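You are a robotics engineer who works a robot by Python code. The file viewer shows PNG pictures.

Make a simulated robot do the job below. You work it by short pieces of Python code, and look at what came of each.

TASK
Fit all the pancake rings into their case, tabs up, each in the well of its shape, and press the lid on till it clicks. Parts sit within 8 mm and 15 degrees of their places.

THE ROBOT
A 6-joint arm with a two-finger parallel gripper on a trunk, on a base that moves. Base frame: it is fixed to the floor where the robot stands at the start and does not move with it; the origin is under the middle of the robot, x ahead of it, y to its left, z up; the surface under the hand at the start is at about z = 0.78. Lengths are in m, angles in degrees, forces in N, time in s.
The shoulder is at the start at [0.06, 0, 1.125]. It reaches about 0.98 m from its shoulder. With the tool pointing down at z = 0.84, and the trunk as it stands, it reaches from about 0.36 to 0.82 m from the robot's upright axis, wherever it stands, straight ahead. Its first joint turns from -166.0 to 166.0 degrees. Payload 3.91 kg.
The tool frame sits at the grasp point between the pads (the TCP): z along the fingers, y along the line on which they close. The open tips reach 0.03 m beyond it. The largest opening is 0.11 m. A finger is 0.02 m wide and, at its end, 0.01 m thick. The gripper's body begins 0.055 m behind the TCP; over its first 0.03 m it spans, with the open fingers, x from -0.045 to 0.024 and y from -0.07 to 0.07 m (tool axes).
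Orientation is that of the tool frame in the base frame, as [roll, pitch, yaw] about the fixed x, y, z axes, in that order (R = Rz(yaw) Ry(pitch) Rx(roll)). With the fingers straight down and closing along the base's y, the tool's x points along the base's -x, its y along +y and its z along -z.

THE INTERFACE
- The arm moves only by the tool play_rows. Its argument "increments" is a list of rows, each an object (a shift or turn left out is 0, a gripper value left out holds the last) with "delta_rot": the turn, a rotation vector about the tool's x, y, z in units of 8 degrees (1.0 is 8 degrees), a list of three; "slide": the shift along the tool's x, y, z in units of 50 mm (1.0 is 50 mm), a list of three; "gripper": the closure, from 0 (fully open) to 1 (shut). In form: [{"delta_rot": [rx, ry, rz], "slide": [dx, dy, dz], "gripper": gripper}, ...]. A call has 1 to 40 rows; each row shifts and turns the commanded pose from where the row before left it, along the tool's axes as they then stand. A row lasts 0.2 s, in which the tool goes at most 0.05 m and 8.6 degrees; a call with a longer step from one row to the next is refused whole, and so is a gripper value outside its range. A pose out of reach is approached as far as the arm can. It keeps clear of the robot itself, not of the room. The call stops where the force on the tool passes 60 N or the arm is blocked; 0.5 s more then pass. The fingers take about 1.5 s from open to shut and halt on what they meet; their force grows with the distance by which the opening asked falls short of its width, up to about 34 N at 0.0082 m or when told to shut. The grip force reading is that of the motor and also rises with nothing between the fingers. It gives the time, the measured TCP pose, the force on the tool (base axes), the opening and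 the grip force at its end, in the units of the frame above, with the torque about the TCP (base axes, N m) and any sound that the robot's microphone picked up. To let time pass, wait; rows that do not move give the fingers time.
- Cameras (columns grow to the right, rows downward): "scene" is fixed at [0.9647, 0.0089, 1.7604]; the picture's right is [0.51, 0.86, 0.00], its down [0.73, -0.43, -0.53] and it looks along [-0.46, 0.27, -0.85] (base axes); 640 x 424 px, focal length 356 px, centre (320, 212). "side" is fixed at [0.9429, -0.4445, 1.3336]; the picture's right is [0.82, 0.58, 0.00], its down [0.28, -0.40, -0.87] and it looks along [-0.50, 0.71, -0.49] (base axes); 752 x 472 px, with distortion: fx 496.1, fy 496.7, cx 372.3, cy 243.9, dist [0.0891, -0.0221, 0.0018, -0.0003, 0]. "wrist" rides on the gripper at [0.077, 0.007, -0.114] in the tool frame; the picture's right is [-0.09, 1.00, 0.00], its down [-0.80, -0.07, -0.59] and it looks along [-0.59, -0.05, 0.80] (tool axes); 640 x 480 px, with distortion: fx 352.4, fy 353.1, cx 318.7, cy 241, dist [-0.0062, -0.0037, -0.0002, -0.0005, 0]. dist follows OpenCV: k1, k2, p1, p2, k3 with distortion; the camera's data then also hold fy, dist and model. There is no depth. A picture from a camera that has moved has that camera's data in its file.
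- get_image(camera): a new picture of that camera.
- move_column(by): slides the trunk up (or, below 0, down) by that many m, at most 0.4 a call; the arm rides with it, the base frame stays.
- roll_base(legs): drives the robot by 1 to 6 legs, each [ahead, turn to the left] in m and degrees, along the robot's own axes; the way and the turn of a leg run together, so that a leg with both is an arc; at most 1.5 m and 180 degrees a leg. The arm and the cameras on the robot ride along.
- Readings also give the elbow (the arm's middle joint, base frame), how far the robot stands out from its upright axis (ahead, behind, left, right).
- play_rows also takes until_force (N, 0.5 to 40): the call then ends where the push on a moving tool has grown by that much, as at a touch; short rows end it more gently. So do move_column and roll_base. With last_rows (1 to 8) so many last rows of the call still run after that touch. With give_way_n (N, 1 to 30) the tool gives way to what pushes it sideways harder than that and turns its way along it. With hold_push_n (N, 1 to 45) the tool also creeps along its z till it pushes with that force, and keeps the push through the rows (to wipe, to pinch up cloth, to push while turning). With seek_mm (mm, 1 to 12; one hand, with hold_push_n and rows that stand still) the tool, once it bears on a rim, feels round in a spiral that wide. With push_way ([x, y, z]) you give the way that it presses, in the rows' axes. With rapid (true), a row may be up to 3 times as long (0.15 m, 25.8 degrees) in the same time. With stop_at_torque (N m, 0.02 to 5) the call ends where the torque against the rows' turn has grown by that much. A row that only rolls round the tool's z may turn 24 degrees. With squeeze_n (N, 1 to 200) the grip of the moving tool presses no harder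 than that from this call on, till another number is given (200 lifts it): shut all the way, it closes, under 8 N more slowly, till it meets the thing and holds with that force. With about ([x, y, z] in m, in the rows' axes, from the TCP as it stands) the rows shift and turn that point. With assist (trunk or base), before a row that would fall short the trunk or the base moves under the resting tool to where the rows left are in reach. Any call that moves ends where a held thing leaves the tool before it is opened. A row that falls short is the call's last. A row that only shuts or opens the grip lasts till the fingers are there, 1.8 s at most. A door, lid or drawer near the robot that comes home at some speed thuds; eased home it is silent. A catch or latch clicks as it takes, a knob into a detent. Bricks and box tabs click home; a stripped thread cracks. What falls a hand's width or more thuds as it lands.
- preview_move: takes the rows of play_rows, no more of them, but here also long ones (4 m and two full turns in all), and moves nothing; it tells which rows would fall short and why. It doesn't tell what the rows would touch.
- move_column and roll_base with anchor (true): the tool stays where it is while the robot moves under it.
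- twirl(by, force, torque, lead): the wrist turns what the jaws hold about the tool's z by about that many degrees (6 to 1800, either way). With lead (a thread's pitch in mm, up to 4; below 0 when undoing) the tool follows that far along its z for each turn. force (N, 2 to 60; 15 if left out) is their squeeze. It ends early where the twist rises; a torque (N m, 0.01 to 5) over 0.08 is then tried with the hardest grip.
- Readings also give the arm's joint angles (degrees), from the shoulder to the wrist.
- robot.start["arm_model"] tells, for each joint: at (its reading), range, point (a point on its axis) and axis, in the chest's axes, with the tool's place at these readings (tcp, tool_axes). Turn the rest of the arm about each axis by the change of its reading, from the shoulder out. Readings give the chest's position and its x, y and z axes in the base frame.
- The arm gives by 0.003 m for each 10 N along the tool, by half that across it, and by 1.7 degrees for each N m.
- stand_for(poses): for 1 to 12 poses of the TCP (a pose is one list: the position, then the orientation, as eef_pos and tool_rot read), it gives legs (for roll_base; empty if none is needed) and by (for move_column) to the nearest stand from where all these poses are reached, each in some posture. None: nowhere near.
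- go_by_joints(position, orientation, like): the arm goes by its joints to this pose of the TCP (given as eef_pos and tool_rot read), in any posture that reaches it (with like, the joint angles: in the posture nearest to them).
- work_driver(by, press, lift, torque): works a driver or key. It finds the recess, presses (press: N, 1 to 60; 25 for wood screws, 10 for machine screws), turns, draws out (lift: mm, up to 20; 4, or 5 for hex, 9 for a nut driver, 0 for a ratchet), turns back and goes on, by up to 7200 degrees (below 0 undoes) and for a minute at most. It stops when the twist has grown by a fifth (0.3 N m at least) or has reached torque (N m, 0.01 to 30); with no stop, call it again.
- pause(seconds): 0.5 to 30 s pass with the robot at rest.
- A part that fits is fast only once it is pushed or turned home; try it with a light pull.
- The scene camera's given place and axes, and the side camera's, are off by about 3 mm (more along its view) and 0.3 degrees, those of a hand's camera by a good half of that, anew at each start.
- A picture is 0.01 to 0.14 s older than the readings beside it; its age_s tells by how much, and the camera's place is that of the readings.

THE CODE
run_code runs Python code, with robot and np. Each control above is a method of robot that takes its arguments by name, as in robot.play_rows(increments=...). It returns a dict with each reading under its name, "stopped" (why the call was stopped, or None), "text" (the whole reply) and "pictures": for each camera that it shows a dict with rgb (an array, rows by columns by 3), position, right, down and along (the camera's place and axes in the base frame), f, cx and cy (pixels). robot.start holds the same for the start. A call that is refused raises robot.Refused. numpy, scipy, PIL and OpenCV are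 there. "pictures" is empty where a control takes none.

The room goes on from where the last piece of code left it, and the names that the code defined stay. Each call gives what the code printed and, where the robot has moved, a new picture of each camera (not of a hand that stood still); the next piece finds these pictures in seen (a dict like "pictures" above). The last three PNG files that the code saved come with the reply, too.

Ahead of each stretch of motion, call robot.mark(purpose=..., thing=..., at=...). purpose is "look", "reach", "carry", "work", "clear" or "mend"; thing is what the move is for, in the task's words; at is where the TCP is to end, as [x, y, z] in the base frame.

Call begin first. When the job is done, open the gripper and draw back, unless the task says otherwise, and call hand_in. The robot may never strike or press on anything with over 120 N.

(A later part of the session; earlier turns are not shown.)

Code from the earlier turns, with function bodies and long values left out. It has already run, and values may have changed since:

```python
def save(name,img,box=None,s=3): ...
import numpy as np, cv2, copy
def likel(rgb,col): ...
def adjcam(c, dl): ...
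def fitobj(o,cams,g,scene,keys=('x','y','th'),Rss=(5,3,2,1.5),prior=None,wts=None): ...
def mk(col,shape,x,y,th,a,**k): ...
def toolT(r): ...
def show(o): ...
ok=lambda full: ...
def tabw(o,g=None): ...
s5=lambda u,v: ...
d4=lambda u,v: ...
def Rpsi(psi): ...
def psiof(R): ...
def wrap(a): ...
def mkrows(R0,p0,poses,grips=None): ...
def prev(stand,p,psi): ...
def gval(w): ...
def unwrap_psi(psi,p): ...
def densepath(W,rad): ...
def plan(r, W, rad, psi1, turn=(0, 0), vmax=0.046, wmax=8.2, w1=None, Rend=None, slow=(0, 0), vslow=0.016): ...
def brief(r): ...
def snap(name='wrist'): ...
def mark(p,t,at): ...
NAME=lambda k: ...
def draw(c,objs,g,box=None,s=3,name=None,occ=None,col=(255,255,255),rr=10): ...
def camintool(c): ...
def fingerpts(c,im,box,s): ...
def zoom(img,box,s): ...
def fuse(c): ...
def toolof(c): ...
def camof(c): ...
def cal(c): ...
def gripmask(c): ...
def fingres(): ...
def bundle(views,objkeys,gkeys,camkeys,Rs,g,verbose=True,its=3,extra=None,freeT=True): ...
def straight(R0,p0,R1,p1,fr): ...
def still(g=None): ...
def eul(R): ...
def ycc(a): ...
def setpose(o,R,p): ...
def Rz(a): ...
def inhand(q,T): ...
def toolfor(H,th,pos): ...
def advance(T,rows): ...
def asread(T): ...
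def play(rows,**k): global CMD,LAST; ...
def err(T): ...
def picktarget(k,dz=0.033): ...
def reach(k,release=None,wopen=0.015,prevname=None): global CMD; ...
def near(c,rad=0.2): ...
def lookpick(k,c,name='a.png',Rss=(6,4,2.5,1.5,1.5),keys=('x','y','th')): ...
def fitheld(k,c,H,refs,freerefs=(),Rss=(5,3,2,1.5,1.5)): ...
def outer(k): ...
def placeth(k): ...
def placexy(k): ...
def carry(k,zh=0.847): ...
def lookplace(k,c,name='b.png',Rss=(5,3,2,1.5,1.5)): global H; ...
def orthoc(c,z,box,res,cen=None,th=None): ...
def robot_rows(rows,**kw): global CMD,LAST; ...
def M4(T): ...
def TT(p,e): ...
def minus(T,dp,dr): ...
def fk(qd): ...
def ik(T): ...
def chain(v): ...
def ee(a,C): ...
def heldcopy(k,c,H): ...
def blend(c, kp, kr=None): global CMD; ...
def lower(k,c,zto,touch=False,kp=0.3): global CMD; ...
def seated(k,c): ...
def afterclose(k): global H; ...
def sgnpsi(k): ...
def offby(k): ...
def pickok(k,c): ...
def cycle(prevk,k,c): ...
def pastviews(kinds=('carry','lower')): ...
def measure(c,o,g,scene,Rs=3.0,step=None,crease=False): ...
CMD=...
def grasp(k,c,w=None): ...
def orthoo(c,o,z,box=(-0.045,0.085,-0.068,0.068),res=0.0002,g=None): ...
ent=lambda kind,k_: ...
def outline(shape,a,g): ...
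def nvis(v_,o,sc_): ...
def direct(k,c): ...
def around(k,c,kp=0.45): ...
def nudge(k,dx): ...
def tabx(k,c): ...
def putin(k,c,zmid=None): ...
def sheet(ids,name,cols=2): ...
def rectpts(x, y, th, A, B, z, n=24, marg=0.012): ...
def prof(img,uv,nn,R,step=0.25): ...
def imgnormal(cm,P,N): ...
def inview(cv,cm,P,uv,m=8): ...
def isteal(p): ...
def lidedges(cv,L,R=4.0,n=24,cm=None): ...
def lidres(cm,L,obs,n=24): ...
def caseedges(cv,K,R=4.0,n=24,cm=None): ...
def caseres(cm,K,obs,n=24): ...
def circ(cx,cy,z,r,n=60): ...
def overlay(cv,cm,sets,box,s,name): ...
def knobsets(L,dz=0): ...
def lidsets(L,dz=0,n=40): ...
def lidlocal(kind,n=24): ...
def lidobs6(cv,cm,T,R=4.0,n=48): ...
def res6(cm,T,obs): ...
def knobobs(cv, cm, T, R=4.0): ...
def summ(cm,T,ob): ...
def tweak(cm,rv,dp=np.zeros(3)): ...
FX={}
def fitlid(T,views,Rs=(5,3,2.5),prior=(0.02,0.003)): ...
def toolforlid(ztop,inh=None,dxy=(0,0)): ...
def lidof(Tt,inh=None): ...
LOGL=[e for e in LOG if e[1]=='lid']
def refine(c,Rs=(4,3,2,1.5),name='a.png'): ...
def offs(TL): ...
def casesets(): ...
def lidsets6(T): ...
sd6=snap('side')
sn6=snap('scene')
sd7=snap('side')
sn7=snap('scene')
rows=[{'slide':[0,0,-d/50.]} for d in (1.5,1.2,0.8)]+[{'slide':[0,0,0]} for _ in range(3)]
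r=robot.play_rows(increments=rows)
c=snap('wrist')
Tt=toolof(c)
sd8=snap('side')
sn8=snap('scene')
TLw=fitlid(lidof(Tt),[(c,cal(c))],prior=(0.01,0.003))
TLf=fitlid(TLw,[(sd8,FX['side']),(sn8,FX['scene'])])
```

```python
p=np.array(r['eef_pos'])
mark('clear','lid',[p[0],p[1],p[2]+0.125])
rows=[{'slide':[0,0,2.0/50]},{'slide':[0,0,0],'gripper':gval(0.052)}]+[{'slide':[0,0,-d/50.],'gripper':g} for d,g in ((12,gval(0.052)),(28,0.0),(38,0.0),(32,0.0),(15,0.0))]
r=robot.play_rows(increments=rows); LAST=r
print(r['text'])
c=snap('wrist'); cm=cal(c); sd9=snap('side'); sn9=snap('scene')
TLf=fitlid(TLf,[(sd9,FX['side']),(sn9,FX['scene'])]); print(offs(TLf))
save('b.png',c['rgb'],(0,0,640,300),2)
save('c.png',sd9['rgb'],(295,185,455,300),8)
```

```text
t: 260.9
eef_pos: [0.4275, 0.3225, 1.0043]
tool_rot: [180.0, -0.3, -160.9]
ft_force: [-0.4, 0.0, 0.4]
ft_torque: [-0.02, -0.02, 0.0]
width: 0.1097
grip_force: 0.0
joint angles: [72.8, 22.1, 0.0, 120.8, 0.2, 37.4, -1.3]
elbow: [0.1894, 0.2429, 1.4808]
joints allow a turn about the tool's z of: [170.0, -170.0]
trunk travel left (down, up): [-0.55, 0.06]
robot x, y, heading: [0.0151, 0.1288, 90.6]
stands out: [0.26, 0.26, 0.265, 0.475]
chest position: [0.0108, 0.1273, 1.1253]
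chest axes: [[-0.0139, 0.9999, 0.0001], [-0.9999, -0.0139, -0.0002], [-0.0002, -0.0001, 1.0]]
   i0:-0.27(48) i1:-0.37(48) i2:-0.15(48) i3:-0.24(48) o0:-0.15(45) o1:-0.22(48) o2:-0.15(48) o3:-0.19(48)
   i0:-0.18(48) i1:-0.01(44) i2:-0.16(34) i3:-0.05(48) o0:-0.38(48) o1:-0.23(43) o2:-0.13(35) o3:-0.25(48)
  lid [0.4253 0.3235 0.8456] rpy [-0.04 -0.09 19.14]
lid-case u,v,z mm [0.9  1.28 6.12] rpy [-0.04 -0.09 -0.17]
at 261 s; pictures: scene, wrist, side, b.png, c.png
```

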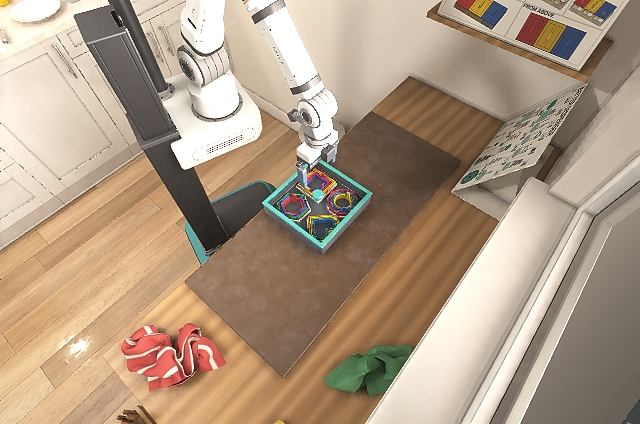

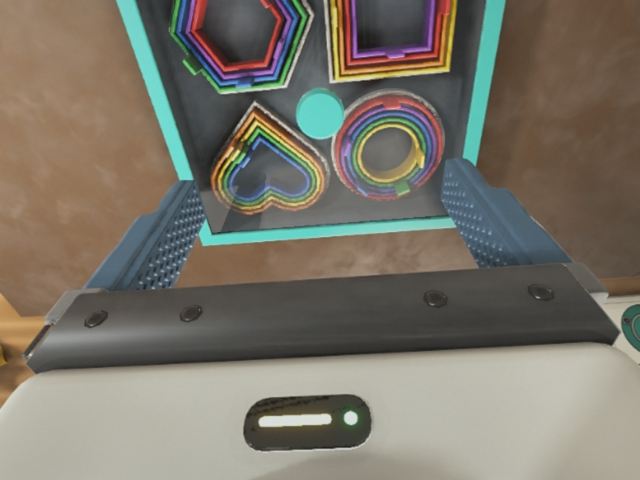

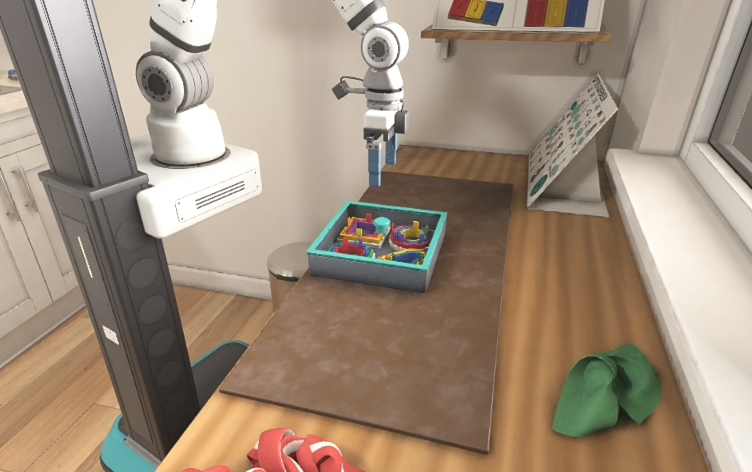

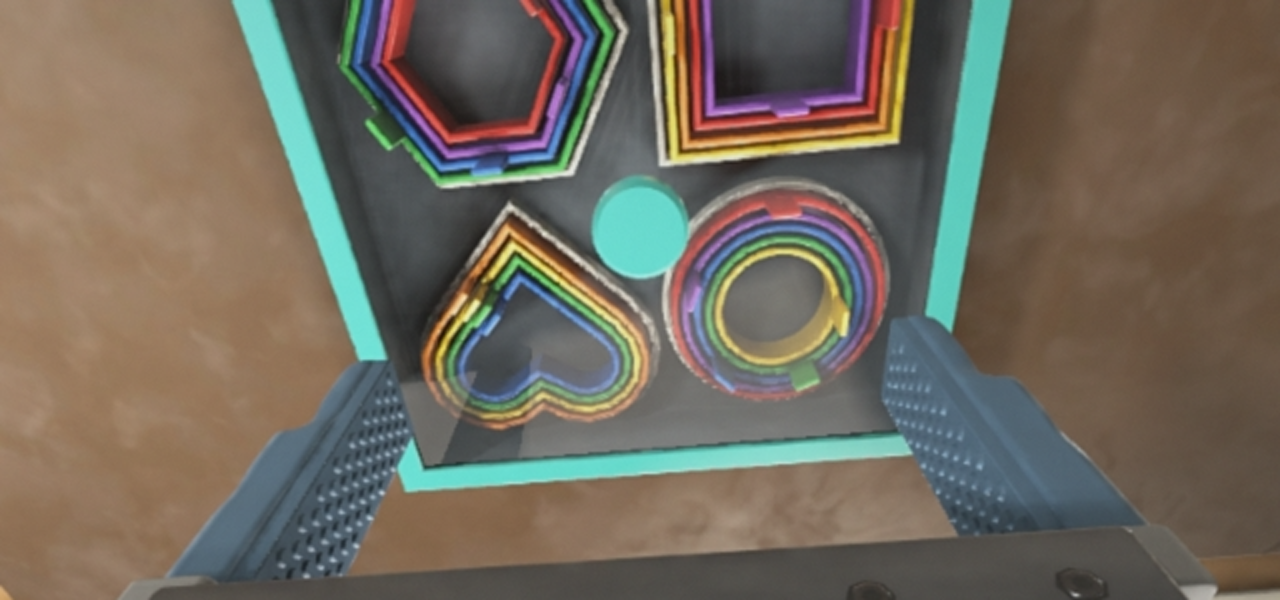

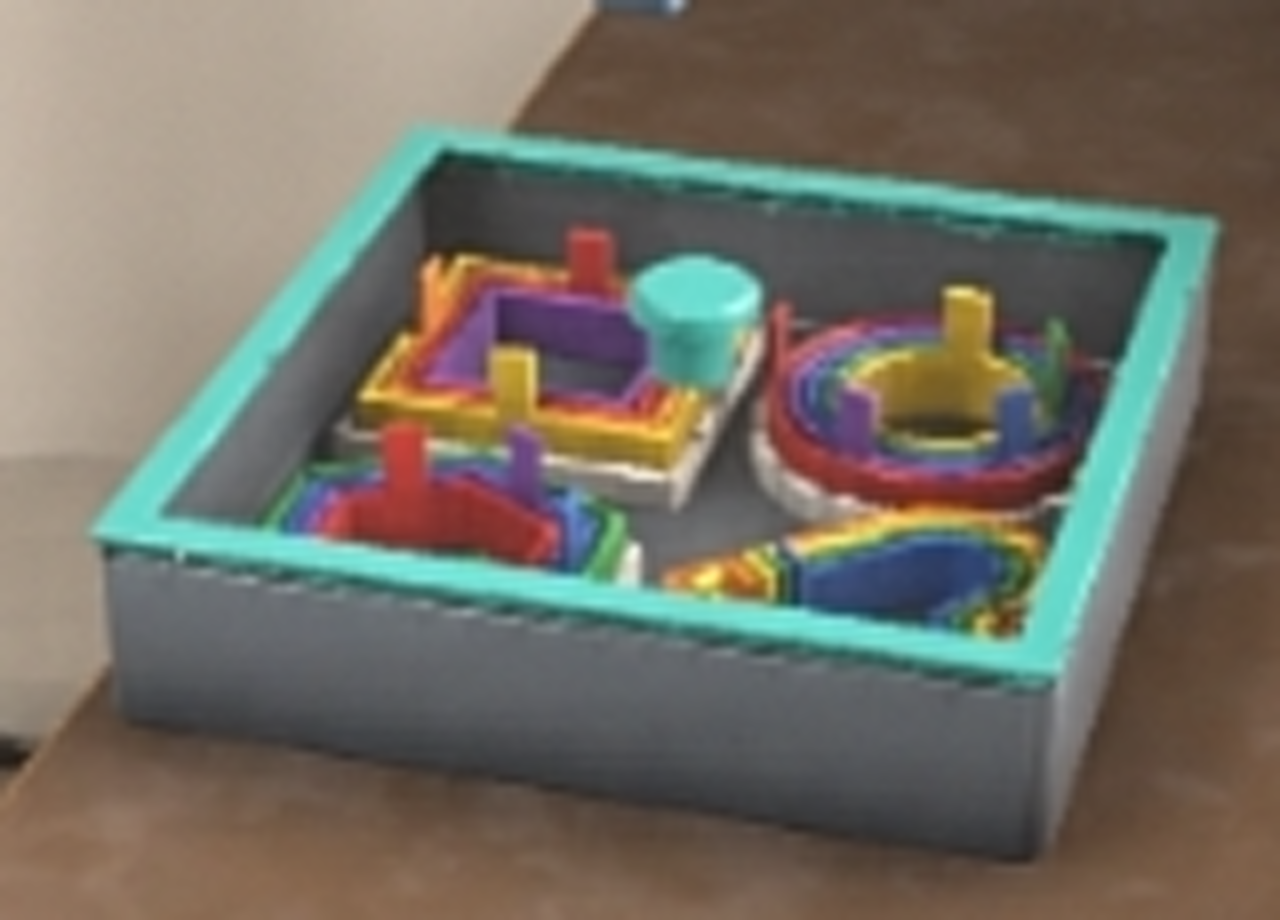

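Request:
hand_in()

```text
Handed in.
```

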